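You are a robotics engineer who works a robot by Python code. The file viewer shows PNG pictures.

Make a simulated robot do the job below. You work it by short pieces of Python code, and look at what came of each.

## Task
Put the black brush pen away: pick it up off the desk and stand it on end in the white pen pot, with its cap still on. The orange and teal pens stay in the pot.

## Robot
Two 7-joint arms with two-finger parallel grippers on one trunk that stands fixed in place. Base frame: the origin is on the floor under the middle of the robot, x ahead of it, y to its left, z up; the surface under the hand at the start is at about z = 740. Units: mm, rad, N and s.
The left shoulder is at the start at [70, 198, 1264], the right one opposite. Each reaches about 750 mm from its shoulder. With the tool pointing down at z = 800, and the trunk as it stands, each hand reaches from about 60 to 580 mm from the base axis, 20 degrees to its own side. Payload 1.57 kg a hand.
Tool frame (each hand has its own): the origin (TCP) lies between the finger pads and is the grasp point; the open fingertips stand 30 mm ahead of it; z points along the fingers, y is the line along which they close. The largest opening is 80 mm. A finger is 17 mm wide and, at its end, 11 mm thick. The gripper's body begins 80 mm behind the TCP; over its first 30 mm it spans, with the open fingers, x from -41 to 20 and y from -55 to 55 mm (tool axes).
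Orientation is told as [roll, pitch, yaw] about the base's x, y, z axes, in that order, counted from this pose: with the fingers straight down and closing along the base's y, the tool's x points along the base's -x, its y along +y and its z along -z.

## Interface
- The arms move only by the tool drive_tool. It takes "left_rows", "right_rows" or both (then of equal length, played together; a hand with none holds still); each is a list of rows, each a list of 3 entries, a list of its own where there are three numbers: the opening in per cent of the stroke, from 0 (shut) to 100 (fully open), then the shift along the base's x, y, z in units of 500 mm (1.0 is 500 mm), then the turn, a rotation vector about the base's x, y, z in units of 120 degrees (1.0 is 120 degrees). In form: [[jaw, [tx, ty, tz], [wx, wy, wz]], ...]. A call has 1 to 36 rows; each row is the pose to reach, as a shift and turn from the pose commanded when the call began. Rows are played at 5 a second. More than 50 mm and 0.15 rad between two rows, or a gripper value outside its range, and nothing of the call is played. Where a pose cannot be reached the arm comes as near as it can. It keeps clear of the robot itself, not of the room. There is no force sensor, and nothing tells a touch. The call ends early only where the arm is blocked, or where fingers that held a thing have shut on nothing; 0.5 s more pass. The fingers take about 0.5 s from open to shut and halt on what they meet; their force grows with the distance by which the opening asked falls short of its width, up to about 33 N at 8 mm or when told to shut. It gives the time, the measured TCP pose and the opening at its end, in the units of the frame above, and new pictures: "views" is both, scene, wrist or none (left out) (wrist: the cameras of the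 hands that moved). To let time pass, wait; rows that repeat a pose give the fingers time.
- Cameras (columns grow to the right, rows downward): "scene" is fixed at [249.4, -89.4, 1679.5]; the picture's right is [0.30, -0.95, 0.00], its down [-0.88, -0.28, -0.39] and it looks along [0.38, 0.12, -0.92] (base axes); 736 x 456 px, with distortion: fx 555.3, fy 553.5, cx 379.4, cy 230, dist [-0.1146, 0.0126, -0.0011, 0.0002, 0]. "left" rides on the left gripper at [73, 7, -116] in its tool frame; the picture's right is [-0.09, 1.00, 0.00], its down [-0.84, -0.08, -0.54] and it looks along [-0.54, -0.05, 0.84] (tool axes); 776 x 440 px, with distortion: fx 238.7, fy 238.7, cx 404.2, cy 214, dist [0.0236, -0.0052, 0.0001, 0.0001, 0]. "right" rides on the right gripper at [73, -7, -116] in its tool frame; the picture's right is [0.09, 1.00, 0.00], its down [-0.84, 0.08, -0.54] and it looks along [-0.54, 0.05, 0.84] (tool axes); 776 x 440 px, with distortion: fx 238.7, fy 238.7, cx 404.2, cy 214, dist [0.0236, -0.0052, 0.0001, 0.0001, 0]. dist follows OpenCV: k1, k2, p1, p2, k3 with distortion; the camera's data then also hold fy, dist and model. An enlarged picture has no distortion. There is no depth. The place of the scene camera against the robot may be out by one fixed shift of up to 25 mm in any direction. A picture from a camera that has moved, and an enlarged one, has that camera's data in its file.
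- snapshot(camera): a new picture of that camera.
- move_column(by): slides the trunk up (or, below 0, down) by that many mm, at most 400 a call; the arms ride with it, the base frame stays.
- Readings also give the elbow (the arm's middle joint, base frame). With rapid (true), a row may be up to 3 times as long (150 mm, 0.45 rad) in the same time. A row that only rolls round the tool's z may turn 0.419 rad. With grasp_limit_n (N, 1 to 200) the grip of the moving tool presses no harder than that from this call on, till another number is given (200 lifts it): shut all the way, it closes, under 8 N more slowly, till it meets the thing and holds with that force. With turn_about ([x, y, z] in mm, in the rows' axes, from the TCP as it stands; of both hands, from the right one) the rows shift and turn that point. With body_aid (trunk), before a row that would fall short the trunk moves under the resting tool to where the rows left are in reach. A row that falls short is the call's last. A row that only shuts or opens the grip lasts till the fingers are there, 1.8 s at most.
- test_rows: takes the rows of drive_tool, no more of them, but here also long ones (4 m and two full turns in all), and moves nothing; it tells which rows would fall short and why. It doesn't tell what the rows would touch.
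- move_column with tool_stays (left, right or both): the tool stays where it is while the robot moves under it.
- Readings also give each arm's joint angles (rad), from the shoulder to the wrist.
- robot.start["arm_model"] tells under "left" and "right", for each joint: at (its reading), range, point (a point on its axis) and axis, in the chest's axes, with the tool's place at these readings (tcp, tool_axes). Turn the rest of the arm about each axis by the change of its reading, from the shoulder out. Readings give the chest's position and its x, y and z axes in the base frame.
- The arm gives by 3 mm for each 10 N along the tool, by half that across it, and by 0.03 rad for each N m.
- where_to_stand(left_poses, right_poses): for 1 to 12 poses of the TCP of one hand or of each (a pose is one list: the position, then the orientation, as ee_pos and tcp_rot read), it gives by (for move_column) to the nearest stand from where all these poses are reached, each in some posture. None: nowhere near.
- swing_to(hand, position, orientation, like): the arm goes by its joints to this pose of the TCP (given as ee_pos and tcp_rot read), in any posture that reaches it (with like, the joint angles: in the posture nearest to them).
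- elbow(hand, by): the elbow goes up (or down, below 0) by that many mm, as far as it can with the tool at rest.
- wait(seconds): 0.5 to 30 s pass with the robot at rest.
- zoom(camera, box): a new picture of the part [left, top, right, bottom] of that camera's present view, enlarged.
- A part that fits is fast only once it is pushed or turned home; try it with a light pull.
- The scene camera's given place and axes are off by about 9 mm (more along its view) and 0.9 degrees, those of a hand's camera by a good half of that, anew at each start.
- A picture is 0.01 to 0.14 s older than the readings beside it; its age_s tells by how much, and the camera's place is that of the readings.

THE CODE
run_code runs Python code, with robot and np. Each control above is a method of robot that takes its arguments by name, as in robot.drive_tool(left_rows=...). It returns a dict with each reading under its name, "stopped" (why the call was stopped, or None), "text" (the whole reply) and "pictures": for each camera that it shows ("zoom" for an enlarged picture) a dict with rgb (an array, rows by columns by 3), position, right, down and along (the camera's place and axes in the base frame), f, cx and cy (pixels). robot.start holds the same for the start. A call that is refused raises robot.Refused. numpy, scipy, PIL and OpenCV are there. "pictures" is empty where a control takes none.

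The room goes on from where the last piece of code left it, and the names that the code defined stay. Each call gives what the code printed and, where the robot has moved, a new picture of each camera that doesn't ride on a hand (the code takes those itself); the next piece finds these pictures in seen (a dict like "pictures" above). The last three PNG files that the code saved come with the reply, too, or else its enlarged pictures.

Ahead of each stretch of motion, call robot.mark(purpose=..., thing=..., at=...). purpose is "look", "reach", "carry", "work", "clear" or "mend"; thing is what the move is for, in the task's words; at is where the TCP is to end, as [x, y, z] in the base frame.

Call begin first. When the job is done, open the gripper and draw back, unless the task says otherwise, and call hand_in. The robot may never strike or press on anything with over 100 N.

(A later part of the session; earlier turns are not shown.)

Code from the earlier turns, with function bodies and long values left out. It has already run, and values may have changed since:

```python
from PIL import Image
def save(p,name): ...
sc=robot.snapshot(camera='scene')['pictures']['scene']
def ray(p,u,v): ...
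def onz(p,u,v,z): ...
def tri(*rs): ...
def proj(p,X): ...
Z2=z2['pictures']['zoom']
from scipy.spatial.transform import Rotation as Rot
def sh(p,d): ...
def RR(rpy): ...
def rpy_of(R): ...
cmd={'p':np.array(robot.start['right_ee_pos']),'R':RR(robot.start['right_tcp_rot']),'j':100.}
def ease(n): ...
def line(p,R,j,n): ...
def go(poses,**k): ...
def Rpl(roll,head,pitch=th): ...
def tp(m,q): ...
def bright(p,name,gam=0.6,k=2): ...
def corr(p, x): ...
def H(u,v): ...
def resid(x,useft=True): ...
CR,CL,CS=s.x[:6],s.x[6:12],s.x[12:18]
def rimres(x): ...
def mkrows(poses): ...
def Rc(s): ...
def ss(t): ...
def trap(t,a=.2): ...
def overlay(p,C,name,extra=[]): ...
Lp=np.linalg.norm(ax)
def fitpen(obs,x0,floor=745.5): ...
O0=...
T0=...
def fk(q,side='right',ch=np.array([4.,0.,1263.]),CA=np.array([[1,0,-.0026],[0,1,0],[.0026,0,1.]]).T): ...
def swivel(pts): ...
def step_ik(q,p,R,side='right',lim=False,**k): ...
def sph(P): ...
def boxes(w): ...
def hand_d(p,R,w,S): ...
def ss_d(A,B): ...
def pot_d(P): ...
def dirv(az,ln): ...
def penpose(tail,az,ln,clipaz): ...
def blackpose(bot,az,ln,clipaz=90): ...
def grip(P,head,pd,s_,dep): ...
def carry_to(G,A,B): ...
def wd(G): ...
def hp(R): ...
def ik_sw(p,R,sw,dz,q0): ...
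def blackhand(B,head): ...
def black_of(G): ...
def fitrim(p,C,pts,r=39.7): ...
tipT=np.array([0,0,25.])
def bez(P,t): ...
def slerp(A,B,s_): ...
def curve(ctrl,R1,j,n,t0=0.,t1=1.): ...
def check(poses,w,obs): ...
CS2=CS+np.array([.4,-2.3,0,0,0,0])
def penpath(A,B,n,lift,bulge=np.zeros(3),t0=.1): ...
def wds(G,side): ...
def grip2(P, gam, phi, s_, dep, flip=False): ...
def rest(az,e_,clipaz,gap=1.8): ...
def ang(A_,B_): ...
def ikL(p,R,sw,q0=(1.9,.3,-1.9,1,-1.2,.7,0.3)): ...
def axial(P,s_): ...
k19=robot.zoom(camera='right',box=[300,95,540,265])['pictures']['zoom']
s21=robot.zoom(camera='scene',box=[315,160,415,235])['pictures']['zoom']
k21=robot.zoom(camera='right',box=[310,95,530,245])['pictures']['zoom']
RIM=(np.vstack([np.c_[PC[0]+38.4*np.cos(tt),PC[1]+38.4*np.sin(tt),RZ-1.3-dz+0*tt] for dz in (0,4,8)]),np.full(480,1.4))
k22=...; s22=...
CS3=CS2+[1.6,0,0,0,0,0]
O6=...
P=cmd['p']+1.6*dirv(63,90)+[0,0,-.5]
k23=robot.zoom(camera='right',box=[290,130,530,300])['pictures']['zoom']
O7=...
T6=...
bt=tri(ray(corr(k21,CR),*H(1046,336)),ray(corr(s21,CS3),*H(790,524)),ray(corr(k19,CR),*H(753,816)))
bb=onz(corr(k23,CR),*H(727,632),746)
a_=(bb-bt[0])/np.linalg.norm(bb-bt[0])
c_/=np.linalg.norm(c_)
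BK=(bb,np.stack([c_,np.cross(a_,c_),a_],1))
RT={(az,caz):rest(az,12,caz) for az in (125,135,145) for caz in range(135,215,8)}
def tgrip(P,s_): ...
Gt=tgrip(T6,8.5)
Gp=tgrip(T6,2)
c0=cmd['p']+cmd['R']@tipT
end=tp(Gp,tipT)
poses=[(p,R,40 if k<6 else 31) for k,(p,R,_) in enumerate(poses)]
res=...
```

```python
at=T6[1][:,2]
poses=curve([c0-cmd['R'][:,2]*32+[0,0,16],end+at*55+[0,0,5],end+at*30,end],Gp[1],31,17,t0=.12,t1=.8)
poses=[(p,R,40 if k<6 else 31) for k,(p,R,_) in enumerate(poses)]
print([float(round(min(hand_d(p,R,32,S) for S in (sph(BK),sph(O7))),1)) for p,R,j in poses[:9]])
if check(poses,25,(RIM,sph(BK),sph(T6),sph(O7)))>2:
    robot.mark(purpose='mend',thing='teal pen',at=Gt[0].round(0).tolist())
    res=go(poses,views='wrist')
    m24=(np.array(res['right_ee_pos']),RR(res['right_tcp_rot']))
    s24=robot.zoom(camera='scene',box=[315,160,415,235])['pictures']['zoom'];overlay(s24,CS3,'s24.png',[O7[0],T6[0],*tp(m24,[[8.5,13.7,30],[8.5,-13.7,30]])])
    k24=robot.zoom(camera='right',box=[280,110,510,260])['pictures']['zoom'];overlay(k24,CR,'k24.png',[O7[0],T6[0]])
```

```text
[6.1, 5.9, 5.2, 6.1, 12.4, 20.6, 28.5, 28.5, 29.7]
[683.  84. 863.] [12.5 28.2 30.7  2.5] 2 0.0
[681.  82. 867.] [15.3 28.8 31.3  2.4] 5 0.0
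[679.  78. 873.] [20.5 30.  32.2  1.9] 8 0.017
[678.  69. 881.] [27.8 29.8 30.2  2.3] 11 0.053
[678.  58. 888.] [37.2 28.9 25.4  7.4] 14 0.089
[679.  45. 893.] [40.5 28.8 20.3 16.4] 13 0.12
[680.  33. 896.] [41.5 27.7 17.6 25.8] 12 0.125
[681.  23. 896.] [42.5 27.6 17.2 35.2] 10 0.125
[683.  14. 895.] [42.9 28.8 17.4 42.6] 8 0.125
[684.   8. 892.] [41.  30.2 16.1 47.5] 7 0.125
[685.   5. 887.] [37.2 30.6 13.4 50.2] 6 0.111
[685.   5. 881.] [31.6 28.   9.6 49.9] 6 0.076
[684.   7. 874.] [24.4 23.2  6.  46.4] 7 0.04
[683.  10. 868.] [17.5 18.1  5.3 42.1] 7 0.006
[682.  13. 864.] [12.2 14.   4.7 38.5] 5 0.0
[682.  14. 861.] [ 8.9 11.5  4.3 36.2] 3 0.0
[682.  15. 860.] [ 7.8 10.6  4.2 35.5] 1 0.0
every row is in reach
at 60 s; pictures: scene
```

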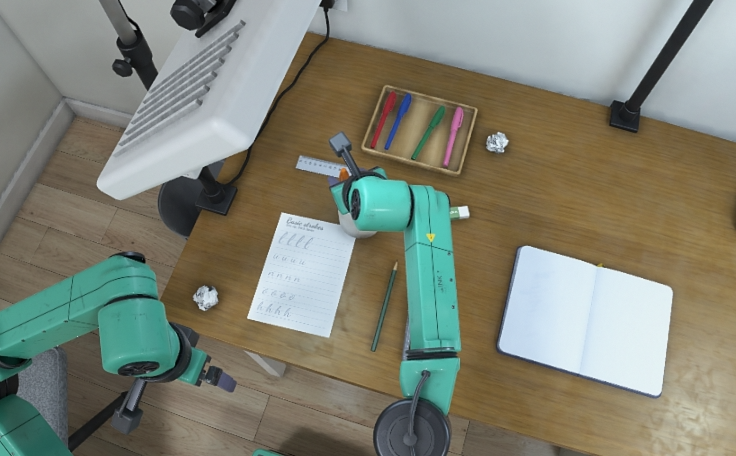

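```python
robot.mark(purpose='mend',thing='teal pen',at=Gt[0].round(0).tolist())
res=go(poses,views='wrist')
m24=(np.array(res['right_ee_pos']),RR(res['right_tcp_rot']))
s24=robot.zoom(camera='scene',box=[315,160,415,235])['pictures']['zoom'];overlay(s24,CS3,'s24.png',[O7[0],T6[0],*tp(m24,[[8.5,13.7,30],[8.5,-13.7,30]])])
k24=robot.zoom(camera='right',box=[280,110,510,260])['pictures']['zoom'];overlay(k24,CR,'k24.png',[O7[0],T6[0]])
```

```text
time: 63.4
left_ee_pos: [305.4, 170.8, 919.0]
left_tcp_rot: [0.002, 0.003, -0.001]
left_width: 80.1
left_joint angles: [2.112, 1.098, -1.522, 2.002, -1.103, 1.936, -2.145]
left_elbow: [184.3, 404.8, 1017.4]
right_ee_pos: [663.0, 7.0, 876.1]
right_tcp_rot: [-0.692, 0.582, 2.638]
right_width: 25.7
right_joint angles: [1.888, 0.349, -1.876, 1.014, -1.381, 0.705, 0.984]
right_elbow: [304.0, -259.7, 1011.2]
right joints allow a turn about the tool's z of: [2.094, -3.84]
trunk travel left (down, up): [-518.0, 422.0]
chest position: [1.4, 0.9, 944.1]
chest axes: [[1.0, 0.0, -0.0028], [0.0, 1.0, -0.0006], [0.0028, 0.0006, 1.0]]
stopped None cmd [664.861   6.006 876.022] [-0.694  0.575  2.635]
at 63 s; pictures: scene, s24.png, k24.png
```

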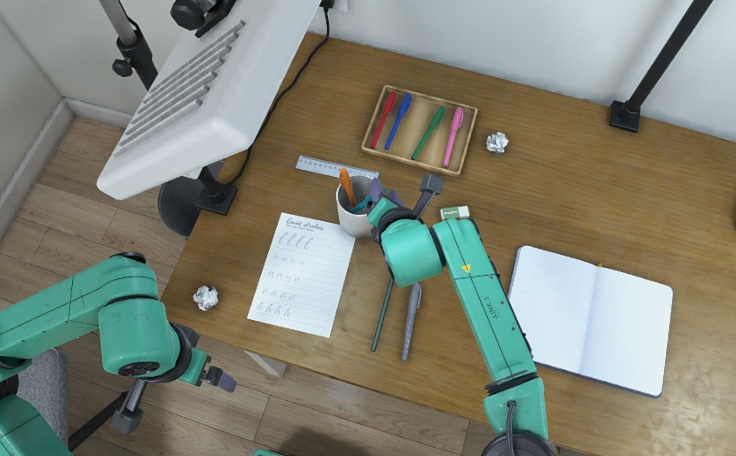

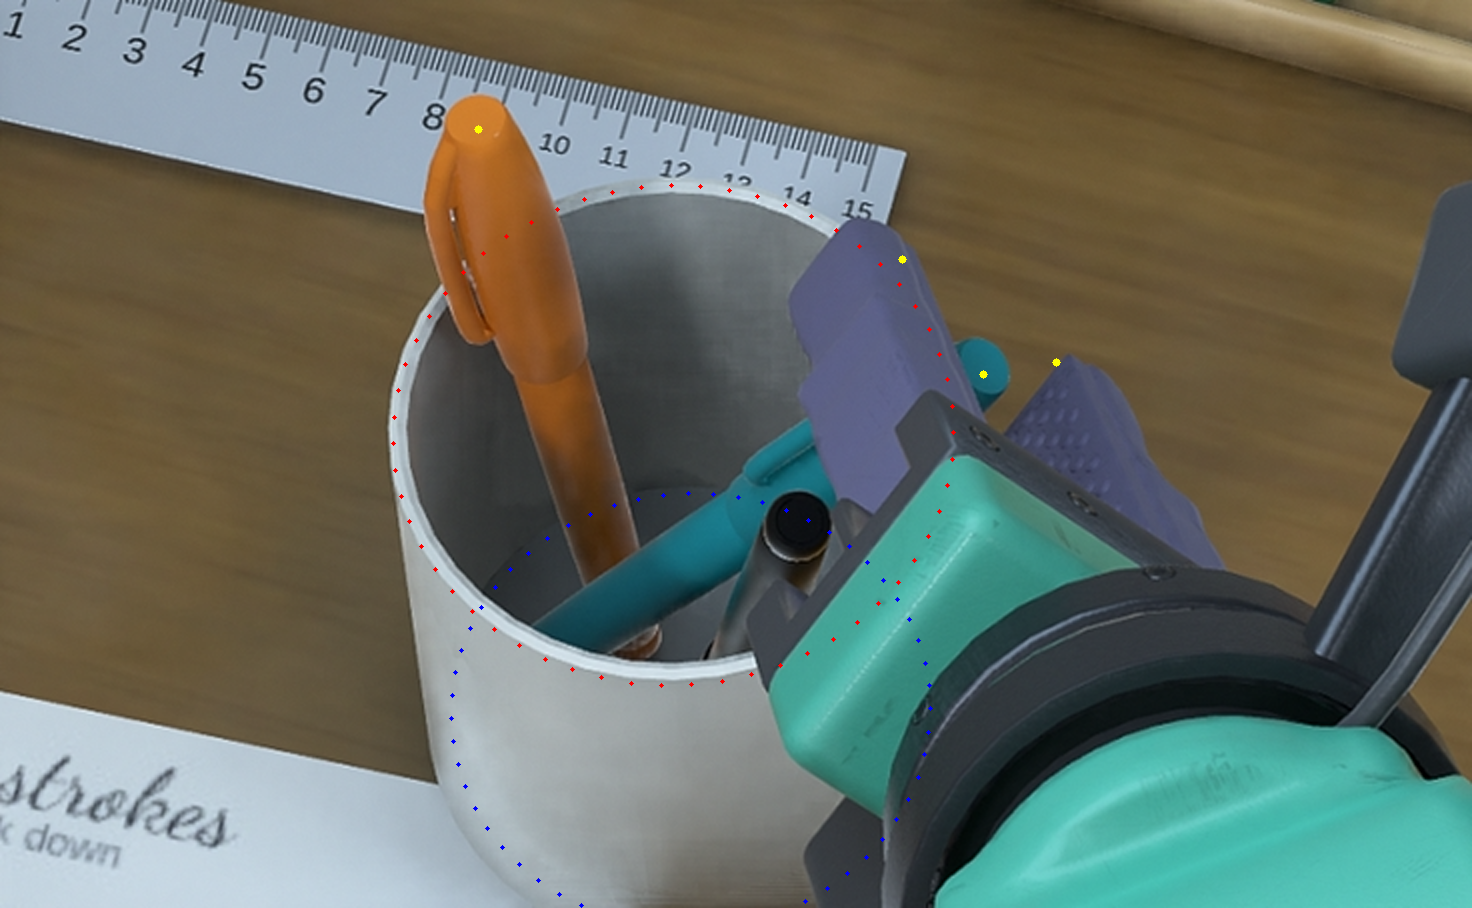

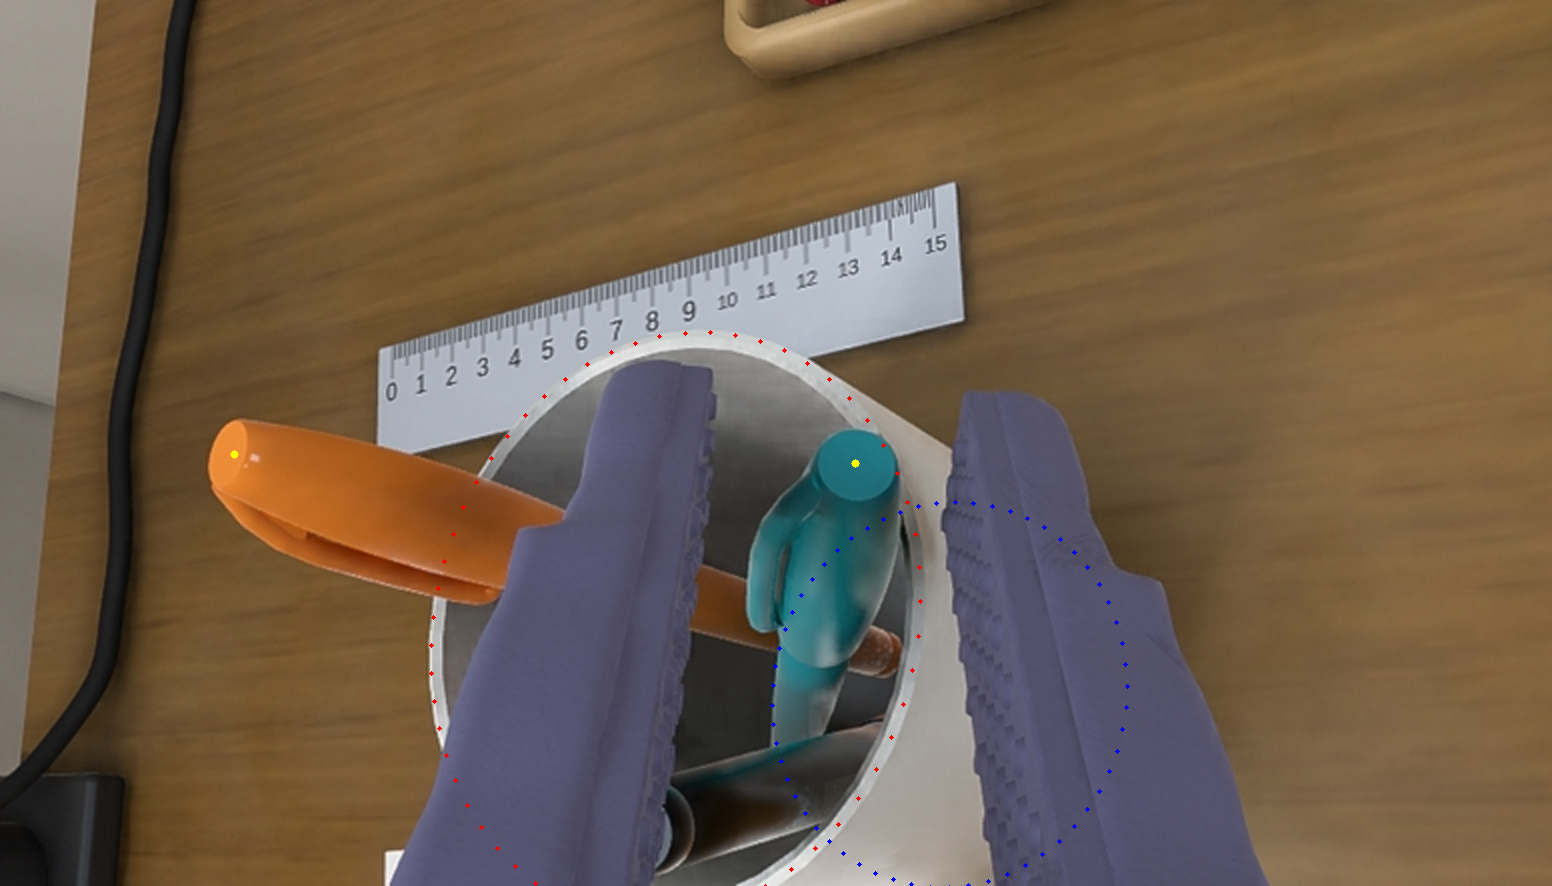

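```python
for s_ in (8,9,10):
    G=tgrip(T6,s_);G=(G[0]-0.8*G[1][:,1],G[1]);print(s_,[float(round(hand_d(*G,w,RIM),1)) for w in (25,21,18,16)])
Gt=tgrip(T6,9);Gt=(Gt[0]-0.8*Gt[1][:,1],Gt[1])
P=Gt[0]+np.array([1.2,-.5,0])
res=go(line(P,Gt[1],26,4)+[(P,Gt[1],0)],views='wrist',grasp_limit_n=8)
m25=(np.array(res['right_ee_pos']),RR(res['right_tcp_rot']))
s25=robot.zoom(camera='scene',box=[315,160,415,235])['pictures']['zoom'];bright(s25,'s25.png',.8)
k25=robot.zoom(camera='right',box=[280,130,520,285])['pictures']['zoom'];overlay(k25,CR,'k25.png',[O7[0],T6[0],T6[0]-Lp*T6[1][:,2]])
```

```text
8 [1.8, 1.8, 1.8, 1.8]
9 [0.8, 0.8, 0.8, 0.8]
10 [-0.1, -0.2, -0.2, -0.2]
time: 65.2
left_ee_pos: [305.4, 170.8, 919.0]
left_tcp_rot: [0.002, 0.003, -0.001]
left_width: 80.1
left_joint angles: [2.112, 1.098, -1.522, 2.002, -1.103, 1.936, -2.145]
left_elbow: [184.3, 404.8, 1017.4]
right_ee_pos: [666.4, 10.2, 870.9]
right_tcp_rot: [-0.688, 0.579, 2.636]
right_width: 15.5
right_joint angles: [1.88, 0.33, -1.88, 0.995, -1.382, 0.705, 0.991]
right_elbow: [306.4, -253.7, 1010.4]
right joints allow a turn about the tool's z of: [2.094, -4.014]
trunk travel left (down, up): [-518.0, 422.0]
chest position: [1.3, 0.9, 944.1]
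chest axes: [[1.0, 0.0, -0.0028], [0.0, 1.0, -0.0005], [0.0028, 0.0005, 1.0]]
stopped None cmd [665.105   9.964 870.651] [-0.694  0.575  2.635]
at 65 s; pictures: scene, s25.png, k25.png
```

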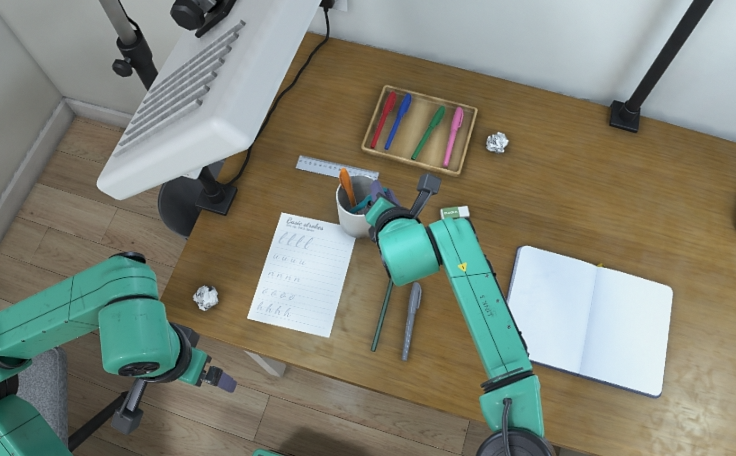

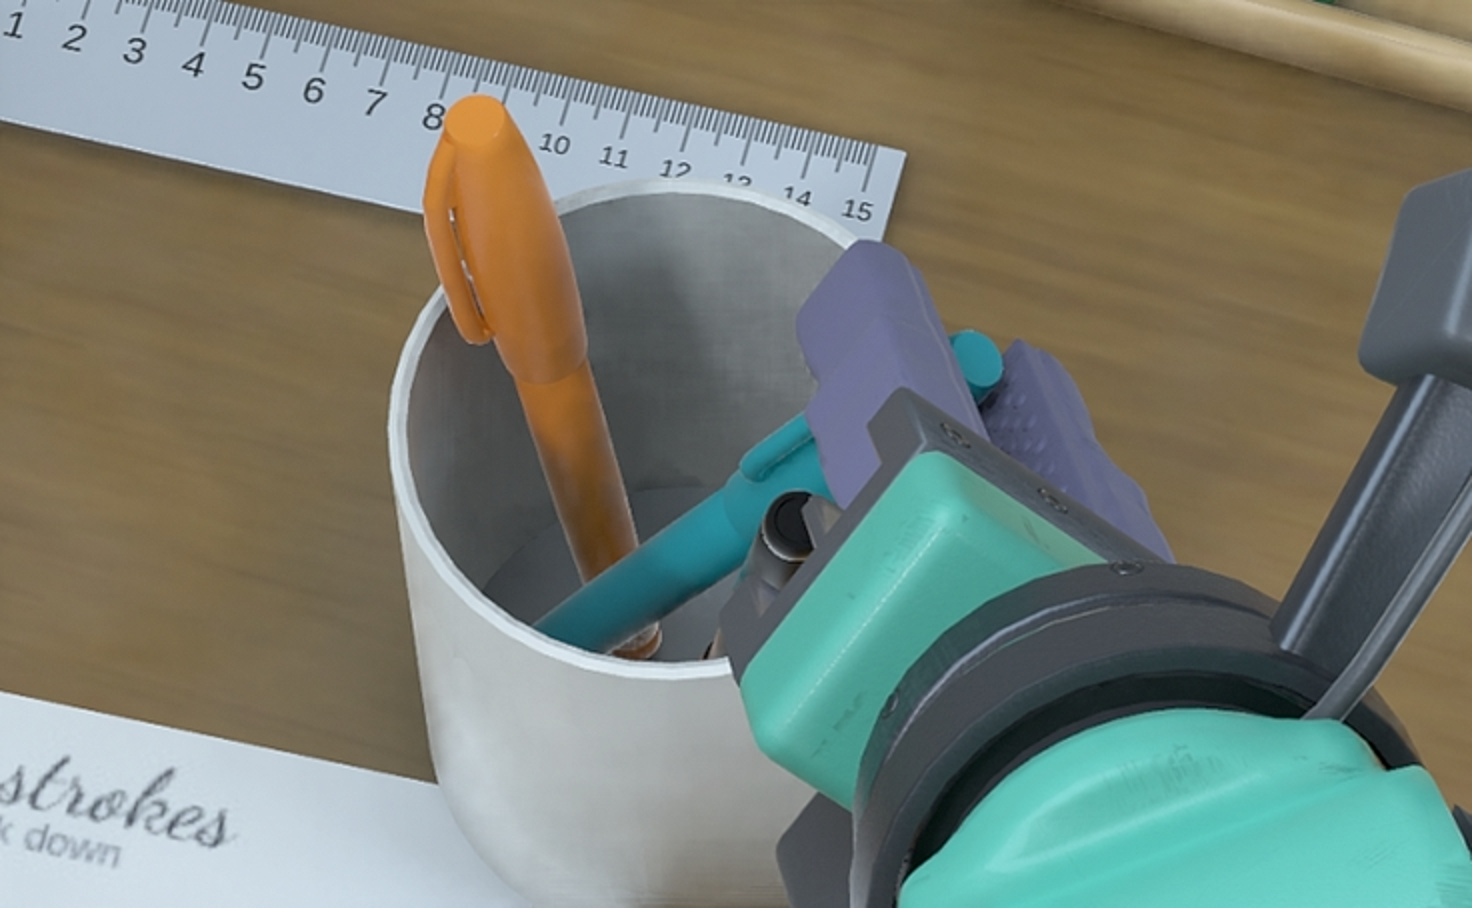

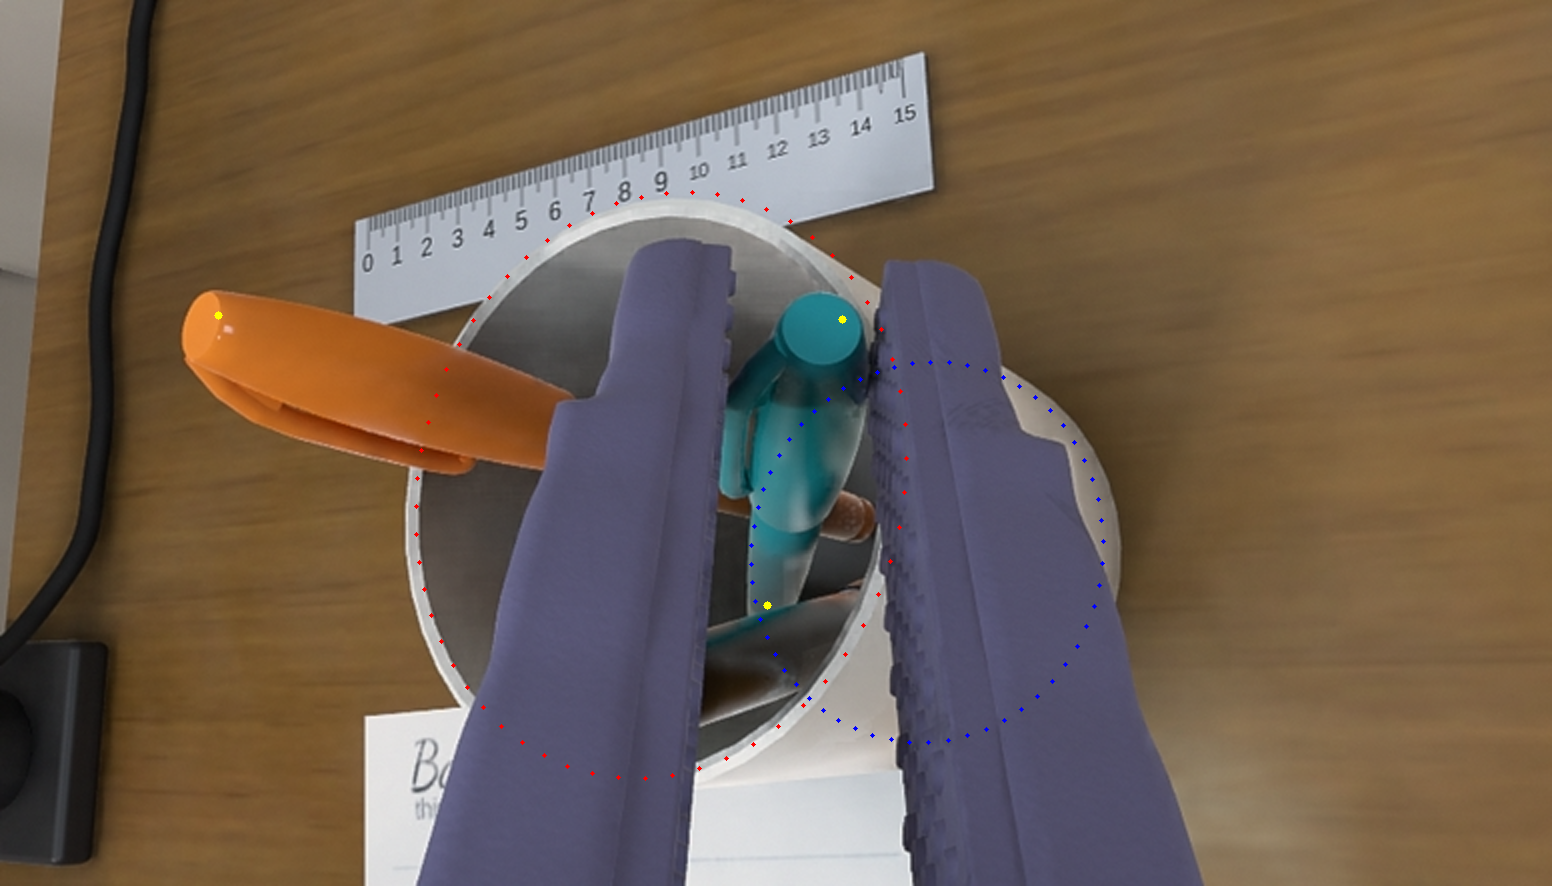

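```python
ta=T6[0]-Lp*T6[1][:,2]+[0,0,-.5];a_=(T6[0]+[.5,1,.5]-ta);a_/=np.linalg.norm(a_);c_=T6[1][:,0]-a_*(T6[1][:,0]@a_);c_/=np.linalg.norm(c_)
Tc=(ta+Lp*a_,np.stack([c_,np.cross(a_,c_),a_],1))
TT=rest(135,13,190,gap=1.5);TTc=(TT[0]-np.array([.5,.8,0]),TT[1])
poses,pens=penpath(Tc,TTc,17,2,np.array([-1.,0,0]),t0=.03)
print('err',ang(TT,T0),[tuple(float(round(v,1)) for v in (pot_d(P),ss_d(sph(P),sph(O7)),ss_d(sph(P),sph(BK)))) for P in pens],wds(poses[-1],'right'))
mn=check(poses,15.5,(sph(BK),sph(O7)));print([float(round(hand_d(p,R,15.5,RIM),1)) for p,R,_ in poses])
if mn>3:
    robot.mark(purpose='mend',thing='teal pen',at=poses[-1][0].round(0).tolist())
    res=go(poses,views='wrist')
    m26=(np.array(res['right_ee_pos']),RR(res['right_tcp_rot']))
    s26=robot.zoom(camera='scene',box=[315,160,415,235])['pictures']['zoom'];bright(s26,'s26.png',.8)
    k26=robot.zoom(camera='right',box=[310,115,550,285])['pictures']['zoom'];overlay(k26,CR,'k26.png',[TT[0],TT[0]-Lp*TT[1][:,2]])
```

```text
err 16.639233616393387 [(-0.3, 4.0, 8.8), (0.1, 4.3, 9.0), (0.9, 4.9, 9.1), (2.1, 5.7, 9.3), (3.7, 6.6, 9.5), (5.5, 7.6, 9.5), (7.3, 8.5, 10.1), (9.1, 9.2, 10.1), (11.0, 9.6, 9.4), (11.5, 9.5, 8.4), (8.4, 9.0, 7.4), (5.6, 8.6, 6.3), (3.3, 8.4, 5.2), (1.4, 8.3, 4.3), (0.5, 8.2, 3.7), (0.1, 8.2, 3.5), (0.1, 8.2, 3.6)] 533.3691103246939
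[682.  19. 855.] [ 6.3 34. ] 0 0.004
[681.  20. 857.] [ 5.6 33.4] 2 0.03
[680.  22. 859.] [ 4.1 32.2] 3 0.06
[678.  25. 862.] [ 1.9 30.8] 4 0.09
[675.  30. 866.] [-0.6 29.5] 5 0.12
[671.  35. 869.] [-2.3 28. ] 6 0.141
[667.  41. 872.] [-1.2 26.3] 6 0.141
[664.  46. 874.] [ 2.  26.1] 6 0.141
[660.  52. 875.] [-0.3 26.8] 6 0.141
[657.  58. 876.] [ 0.2 25.2] 6 0.141
[653.  64. 876.] [ 3.4 21.4] 6 0.141
[650.  69. 876.] [ 7.4 17. ] 6 0.137
[648.  74. 875.] [11.7 15. ] 5 0.11
[646.  77. 874.] [15.1 14.9] 3 0.08
[645.  79. 873.] [17.3 14.6] 2 0.05
[644.  80. 872.] [18.2 14.4] 1 0.02
[644.  80. 872.] [18.2 14.3] 0 0.0
every row is in reach
[1.5, 2.3, 3.7, 5.4, 9.0, 14.5, 20.4, 26.6, 30.7, 28.4, 26.9, 25.8, 24.9, 24.0, 23.0, 22.2, 21.9]
at 65 s; pictures: scene
```

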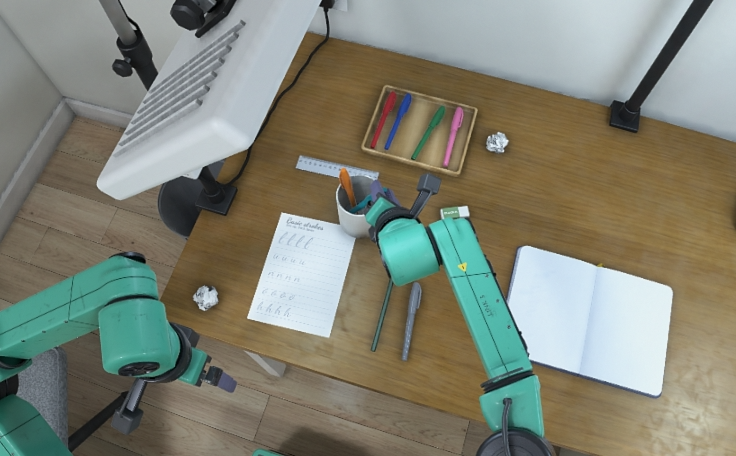

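```python
def swing(a_,b_):
    v=np.cross(a_,b_);n_=np.linalg.norm(v)
    return np.eye(3) if n_<1e-9 else Rot.from_rotvec(v/n_*np.arctan2(n_,a_@b_)).as_matrix()
def penpath2(A,B,n,lift,bx,skew,twp):
    G0=(cmd['p'],cmd['R']);out=[];pens=[]
    ta,tb=A[0]-Lp*A[1][:,2],B[0]-Lp*B[1][:,2]
    S=swing(A[1][:,2],B[1][:,2]);tw=Rot.from_matrix((S@A[1]).T@B[1]).as_rotvec()
    for k in range(1,n+1):
        t=k/n;s_=float(trap(t,.25))
        a_=slerp(np.eye(3),S,s_)@A[1][:,2]+np.array([bx,0,0])/Lp*np.sin(np.pi*(s_+skew*s_*(1-s_)));a_/=np.linalg.norm(a_)
        R=swing(A[1][:,2],a_)@A[1]@Rot.from_rotvec((s_+twp*s_*(1-s_))*tw).as_matrix()
        tl=ta+s_*(tb-ta)+np.array([0,0,lift])*float(ss(t/.25)*ss((1-t)/.3))+np.array([-1.,0,0])*np.sin(np.pi*s_)
        P=(tl+Lp*R[:,2],R);pens.append(P);out.append((*carry_to(G0,A,P),0))
    return out,pens
TT=rest(133,13,190,gap=2.2);TTc=(TT[0]-np.array([.3,.5,0]),TT[1])
out=[]
for bx in (6,9,12):
  for skew in (0,.4):
    for twp in (-.6,-.3,0,.3):
        ps,pe=penpath2(Tc,TTc,19,2.5,bx,skew,twp)
        st=max(Rot.from_matrix(b_[1]@a_[1].T).magnitude() for a_,b_ in zip(ps,ps[1:]))
        out.append([bx,skew,twp,min(hand_d(p,R,15.5,sph(BK)) for p,R,_ in ps),min(hand_d(p,R,15.5,sph(O7)) for p,R,_ in ps),min(ss_d(sph(P),sph(O7)) for P in pe),max(wds(G,'right') for G in ps),st])
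print(np.array(out).round(3))
```

```text
[[  6.      0.     -0.6     2.832  12.213   4.029 536.329   0.136]
 [  6.      0.     -0.3     2.595  12.127   4.029 536.329   0.122]
 [  6.      0.      0.      1.651  12.07    4.029 536.329   0.107]
 [  6.      0.      0.3     1.06   11.897   4.029 536.329   0.122]
 [  6.      0.4    -0.6     2.454  12.619   4.015 536.329   0.136]
 [  6.      0.4    -0.3     3.252  12.537   4.015 536.329   0.122]
 [  6.      0.4     0.      2.126  12.484   4.015 536.329   0.108]
 [  6.      0.4     0.3     1.361  12.46    4.015 536.329   0.122]
 [  9.      0.     -0.6     5.126  11.667   4.011 536.329   0.136]
 [  9.      0.     -0.3     4.248  11.576   4.011 536.329   0.121]
 [  9.      0.      0.      3.548  11.441   4.011 536.329   0.107]
 [  9.      0.      0.3     2.931  11.056   4.011 536.329   0.121]
 [  9.      0.4    -0.6     4.62   12.274   3.99  536.329   0.136]
 [  9.      0.4    -0.3     5.08   12.189   3.99  536.329   0.122]
 [  9.      0.4     0.      4.101  12.133   3.99  536.329   0.107]
 [  9.      0.4     0.3     3.426  11.924   3.99  536.329   0.121]
 [ 12.      0.     -0.6     6.314  11.124   3.993 536.329   0.135]
 [ 12.      0.     -0.3     5.958  11.027   3.993 536.329   0.121]
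 [ 12.      0.      0.      5.451  10.651   3.993 536.329   0.107]
 [ 12.      0.      0.3     4.805  10.237   3.993 536.329   0.121]
 [ 12.      0.4    -0.6     6.407  11.93    3.965 536.329   0.136]
 [ 12.      0.4    -0.3     6.374  11.842   3.965 536.329   0.121]
 [ 12.      0.4     0.      6.153  11.744   3.965 536.329   0.107]
 [ 12.      0.4     0.3     5.417  11.37    3.965 536.329   0.121]]
at 65 s; pictures: none, as the robot has not moved
```

```python
poses,pens=penpath2(Tc,TTc,17,2.5,13,.4,-.3)
mn=check(poses,15.5,(sph(BK),sph(O7)))
if mn>3:
    robot.mark(purpose='mend',thing='teal pen',at=poses[-1][0].round(0).tolist())
    res=go(poses,views='wrist')
    m26=(np.array(res['right_ee_pos']),RR(res['right_tcp_rot']))
    s26=robot.zoom(camera='scene',box=[315,160,415,235])['pictures']['zoom'];bright(s26,'s26.png',.8)
    k26=robot.zoom(camera='right',box=[310,115,550,285])['pictures']['zoom'];overlay(k26,CR,'k26.png',[TT[0],TT[0]-Lp*TT[1][:,2]])
```

```text
[682.  19. 855.] [ 6.3 33.6] 1 0.011
[683.  21. 857.] [ 6.7 32.4] 2 0.033
[683.  24. 860.] [ 7.2 30.4] 4 0.056
[684.  27. 863.] [ 7.7 27.6] 4 0.081
[683.  32. 866.] [ 8.  24.5] 5 0.1
[682.  37. 868.] [ 7.9 22. ] 5 0.105
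[680.  41. 871.] [ 7.7 19.6] 5 0.11
[677.  46. 873.] [ 7.8 17. ] 5 0.114
[673.  51. 875.] [ 8.5 16.4] 5 0.119
[669.  56. 876.] [ 8.4 17.5] 6 0.124
[664.  61. 877.] [ 8.2 18.4] 6 0.129
[660.  66. 877.] [ 9.2 16.4] 6 0.133
[655.  71. 876.] [11.4 13.1] 6 0.136
[651.  75. 875.] [13.9 11.6] 5 0.116
[648.  78. 874.] [16.2 11.8] 3 0.085
[647.  80. 873.] [17.8 12.5] 2 0.052
[646.  80. 872.] [18.6 12.6] 1 0.017
every row is in reach
time: 68.9
left_ee_pos: [305.4, 170.9, 919.0]
left_tcp_rot: [0.002, 0.003, -0.001]
left_width: 80.1
left_joint angles: [2.112, 1.098, -1.522, 2.002, -1.103, 1.936, -2.143]
left_elbow: [184.3, 404.8, 1017.4]
right_ee_pos: [639.0, 63.8, 890.6]
right_tcp_rot: [0.174, 0.805, -1.7]
right_width: 15.8
right_joint angles: [1.658, 0.019, -1.47, 0.304, -0.969, 1.197, -1.176]
right_elbow: [319.4, -175.4, 970.2]
right joints allow a turn about the tool's z of: [4.189, -1.745]
trunk travel left (down, up): [-518.0, 422.0]
chest position: [1.5, 1.1, 944.1]
chest axes: [[1.0, 0.0, -0.0029], [0.0, 1.0, -0.0008], [0.0029, 0.0008, 1.0]]
stopped None cmd [639.548  63.095 889.249] [ 0.174  0.802 -1.697]
at 69 s; pictures: scene, s26.png, k26.png
```

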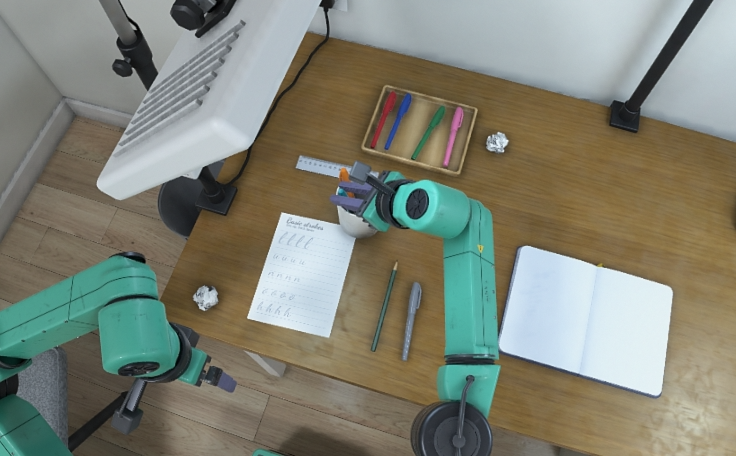

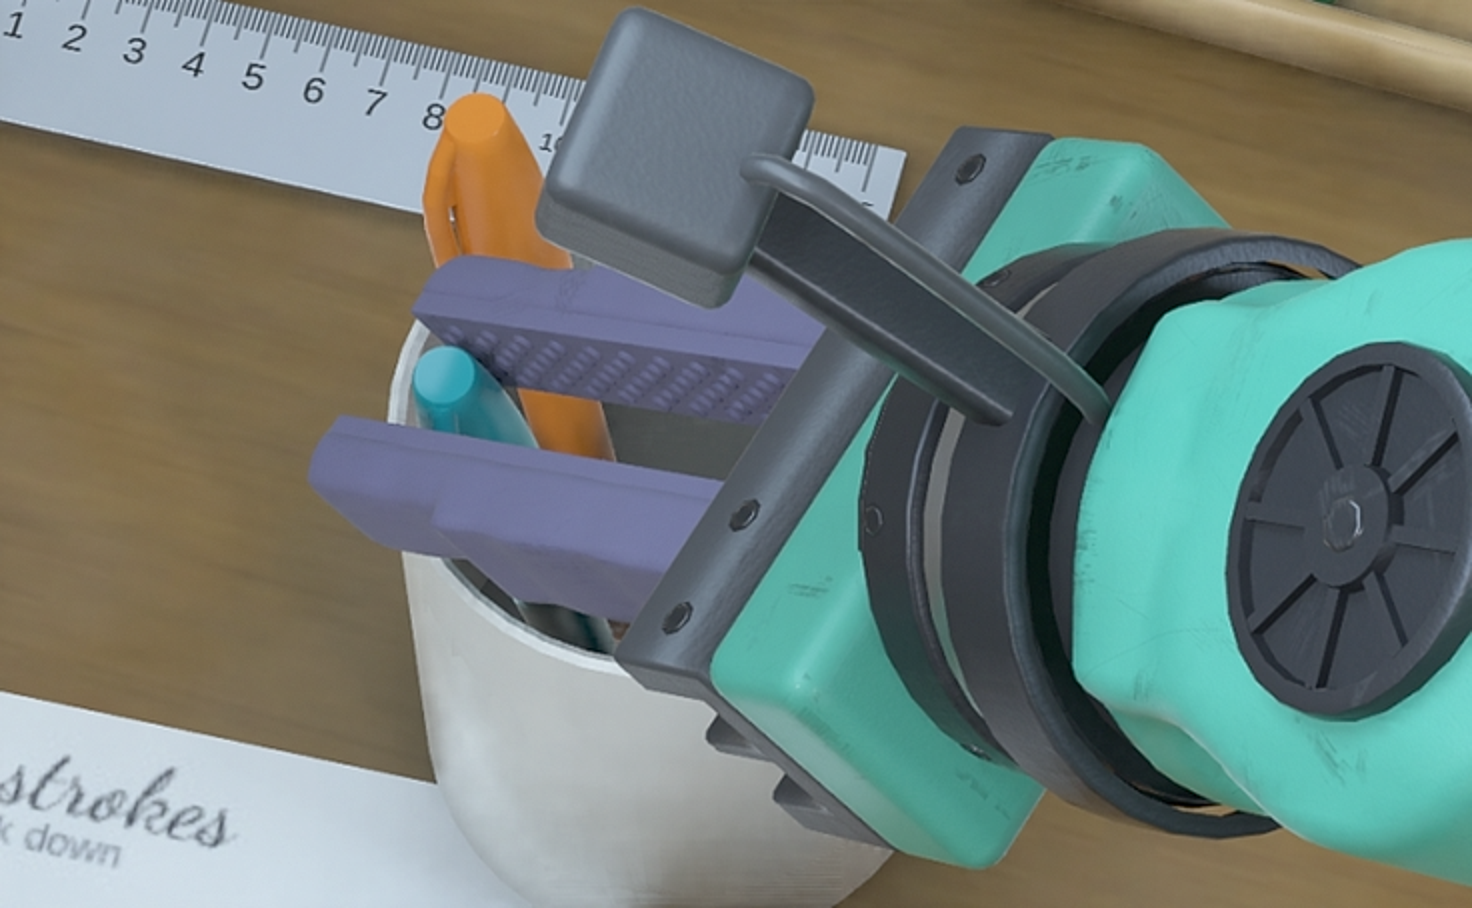

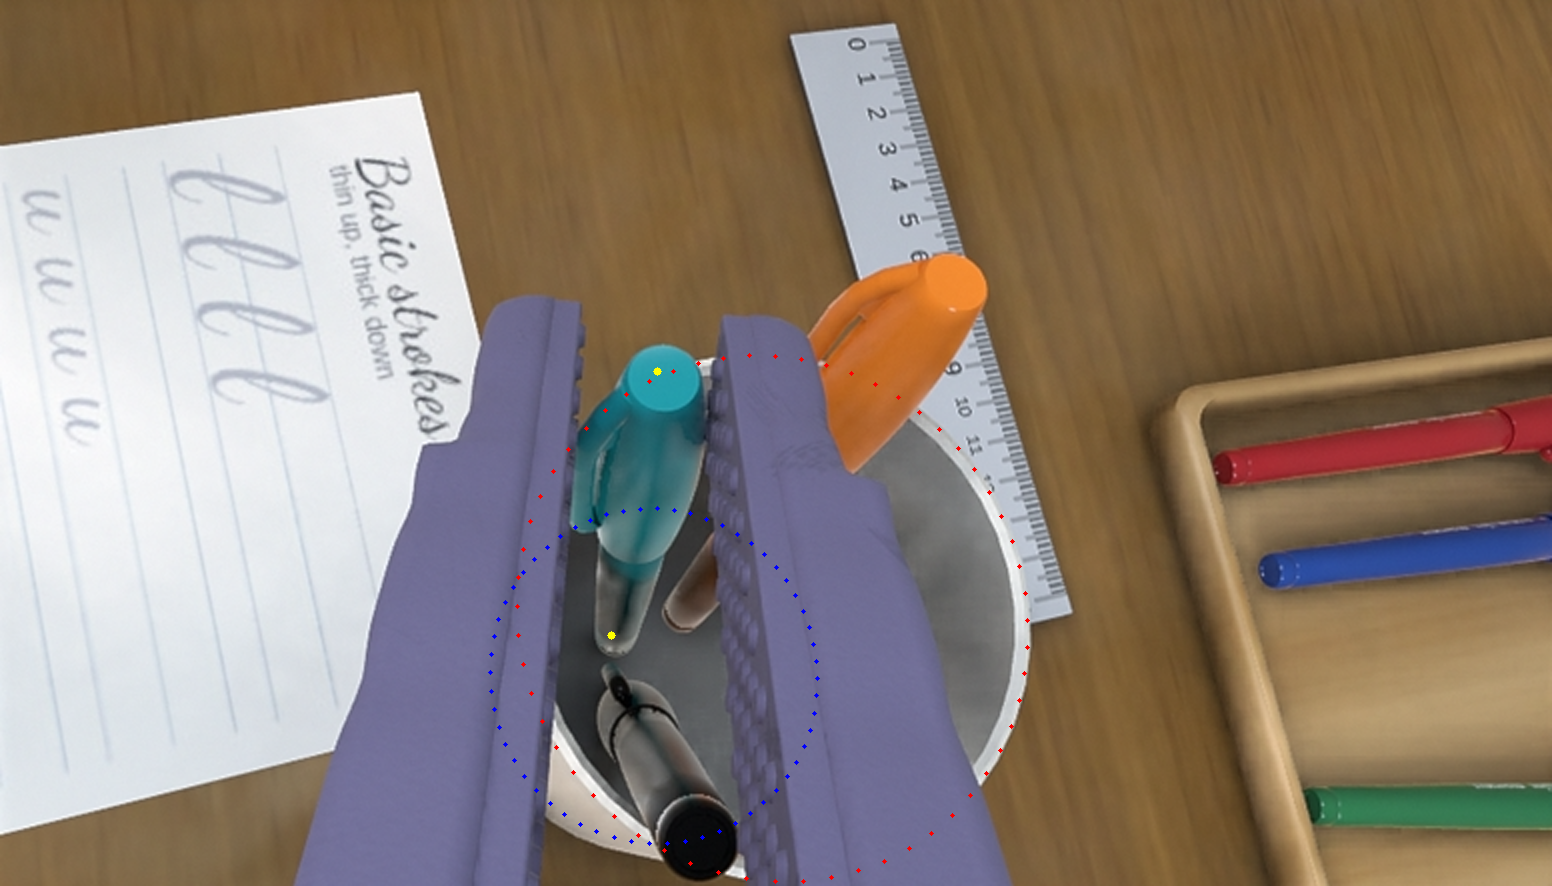

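```python
P=cmd['p']+0.6*dirv(133,90)+[0,0,-1.2]
res=go([(P,cmd['R'],0),(P,cmd['R'],33)],views='wrist')
m27=(np.array(res['right_ee_pos']),RR(res['right_tcp_rot']))
k27=robot.zoom(camera='right',box=[310,115,550,285])['pictures']['zoom'];bright(k27,'k27.png',.75)
```

```text
time: 69.6
left_ee_pos: [305.4, 171.1, 919.0]
left_tcp_rot: [0.002, 0.003, -0.001]
left_width: 80.1
left_joint angles: [2.112, 1.098, -1.522, 2.002, -1.103, 1.936, -2.145]
left_elbow: [184.3, 404.8, 1017.4]
right_ee_pos: [640.2, 64.4, 889.4]
right_tcp_rot: [0.17, 0.804, -1.702]
right_width: 26.5
right_joint angles: [1.658, 0.012, -1.471, 0.293, -0.967, 1.199, -1.178]
right_elbow: [323.0, -174.8, 971.3]
right joints allow a turn about the tool's z of: [4.189, -1.745]
trunk travel left (down, up): [-518.0, 422.0]
chest position: [1.4, 1.2, 944.1]
chest axes: [[1.0, 0.0, -0.0029], [0.0, 1.0, -0.0008], [0.0029, 0.0008, 1.0]]
stopped None cmd [639.139  63.534 888.049] [ 0.174  0.802 -1.697]
at 70 s; pictures: scene, k27.png
```

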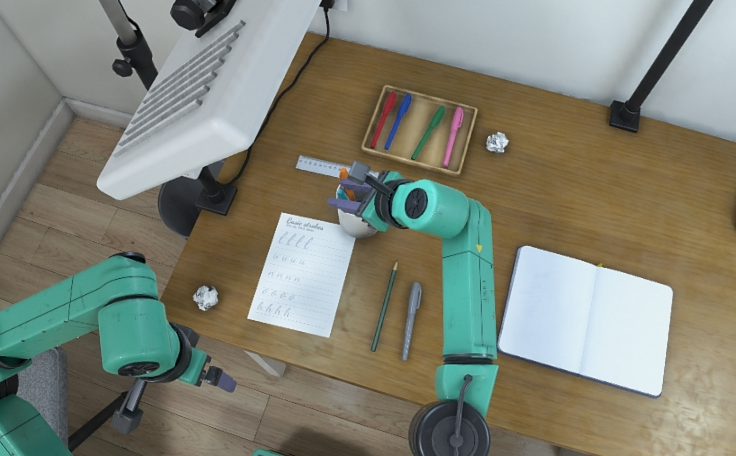

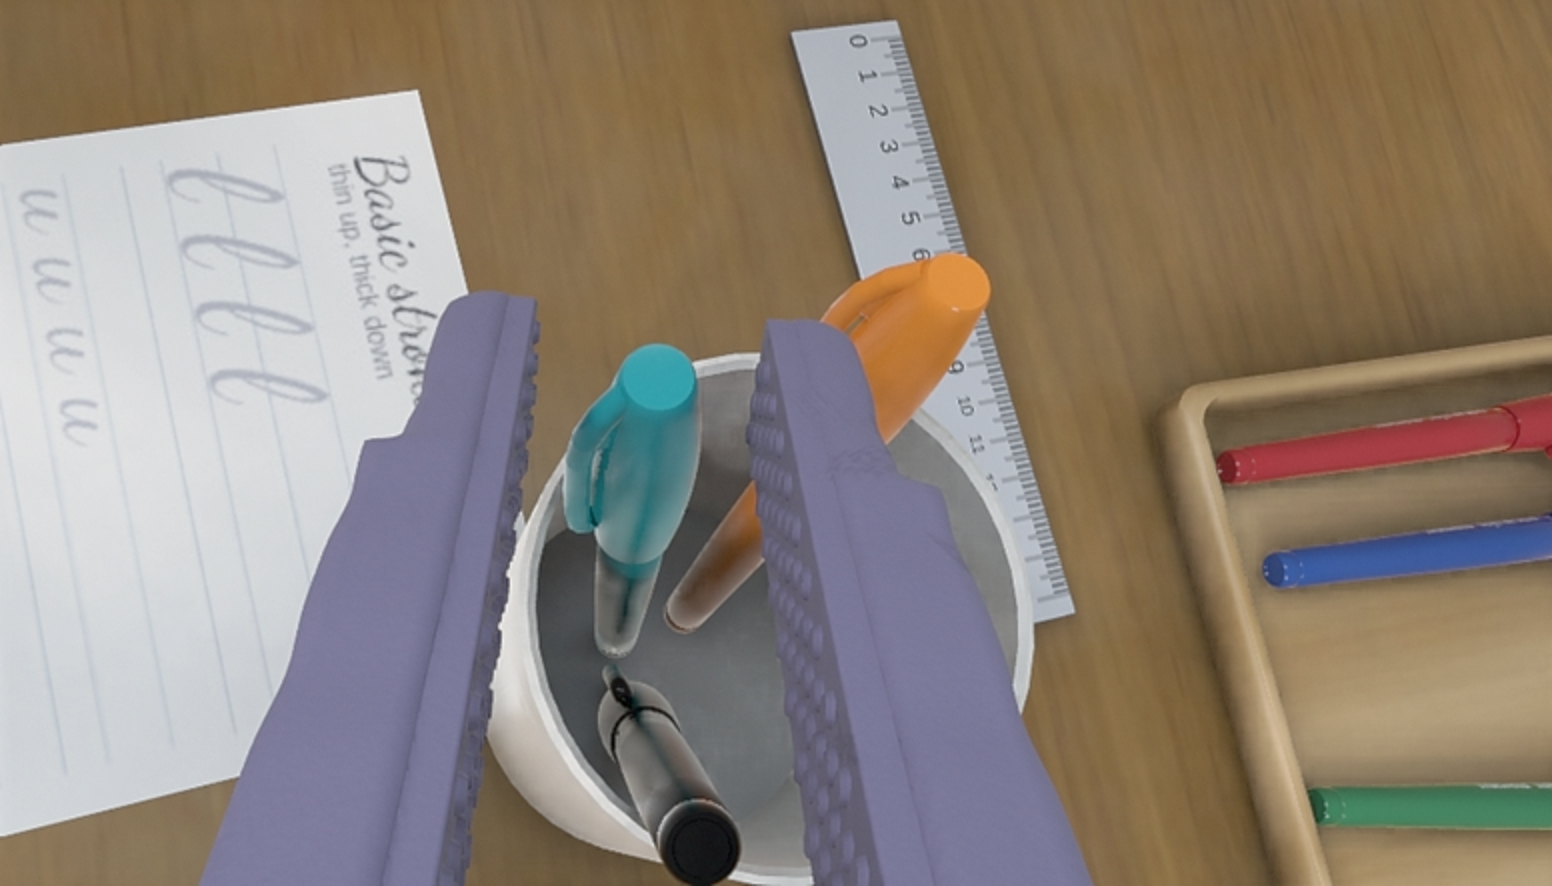

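```python
T7=fitpen([('top',k27,CR,H(658,377),.5),('tail',k27,CR,H(613,641),1),('junc',k27,CR,H(631,540),1),('clip',k27,CR,H(580,520),1)],[645,79,881],floor=745.5)
print('teal off by',ang(T7,T0))
c0=cmd['p']+cmd['R']@tipT;zt=cmd['R'][:,2]
Rend=Rot.from_euler('z',-25,degrees=True).as_matrix()@cmd['R']
poses=curve([c0-zt*60+[-4,0,10],np.array([590,-55,965.])],Rend,33,12,t0=.2)
poses=[(p,R,33+67*float(ss((k-4)/6))) for k,(p,R,_) in enumerate(poses)]
print([float(round(min(hand_d(p,R,j*.8,S) for S in (sph(BK),sph(O7),sph(T7))),1)) for p,R,j in poses],[round(wds(G,'right')) for G in poses])
if check(poses,26.5,(sph(BK),sph(O7),sph(T7)))>2.5:
    robot.mark(purpose='clear',thing='white pen pot',at=poses[-1][0].round(0).tolist())
    res=go(poses,views='wrist')
    s28=robot.zoom(camera='scene',box=[305,155,415,250])['pictures']['zoom']
    Image.fromarray(np.hstack([Z2['rgb'][40:430,200:540],s28['rgb'][40:430,200:540]])).resize((1360,780),Image.BICUBIC).save('ba.png')
    R28=res['pictures']['right'];bright(R28,'r28.png',.8)
    sc2=robot.snapshot(camera='scene')['pictures']['scene']
    Image.fromarray(np.clip(128+2*(sc['rgb'].astype(int)-sc2['rgb'].astype(int)),0,255).astype(np.uint8)).save('scdiff.png')
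```

```text
cost 1.2 top [644.6  77.3 882. ] tail [658.9  60.3 745.7] axis [-0.103  0.123  0.987] clip [-0.989 -0.118 -0.089] lean 9.2
teal off by 20.526822143533632
[3.8, 4.5, 10.4, 18.8, 18.7, 29.5, 47.4, 69.0, 90.3, 105.7, 114.9, 117.8] [535, 533, 528, 520, 509, 495, 481, 468, 456, 446, 440, 438]
[645.  79. 873.] [18.6  9.5  3.8] 3 0.0
[643.  74. 878.] [18.9 12.9  4.1] 8 0.0
[639.  65. 888.] [19.2 20.4  7.4] 13 0.004
[633.  54. 899.] [18.8 33.8 16.9] 17 0.025
[628.  41. 909.] [17.7 50.8 32.9] 18 0.047
[622.  26. 920.] [22.9 69.6 50.6] 19 0.064
[616.  11. 930.] [37.5 89.9 68.4] 20 0.065
[609.  -7. 940.] [ 56.  111.3  87.4] 21 0.065
[602. -25. 950.] [ 76.7 133.3 107.3] 22 0.065
[595. -41. 959.] [ 94.6 153.4 126. ] 19 0.056
[591. -52. 963.] [108.2 167.6 140.3] 12 0.034
[590. -55. 965.] [114.9 174.7 147.6] 4 0.011
every row is in reach
time: 72.5
left_ee_pos: [305.4, 169.9, 919.4]
left_tcp_rot: [0.002, 0.003, -0.001]
left_width: 80.1
left_joint angles: [2.114, 1.096, -1.522, 1.998, -1.103, 1.936, -2.145]
left_elbow: [184.3, 404.8, 1017.4]
right_ee_pos: [576.4, -66.1, 981.4]
right_tcp_rot: [0.175, 0.807, -2.133]
right_width: 79.7
right_joint angles: [1.944, 0.735, -1.548, 1.285, -1.223, 1.098, -0.36]
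right_elbow: [257.0, -348.2, 1017.6]
right joints allow a turn about the tool's z of: [3.491, -2.618]
trunk travel left (down, up): [-518.0, 422.0]
chest position: [1.2, 0.7, 943.6]
chest axes: [[1.0, 0.0, -0.0026], [0.0, 1.0, -0.0002], [0.0026, 0.0002, 1.0]]
stopped None cmd [576.904 -67.663 982.121] [ 0.174  0.802 -2.133]
at 72 s; pictures: scene, ba.png, r28.png, scdiff.png
```

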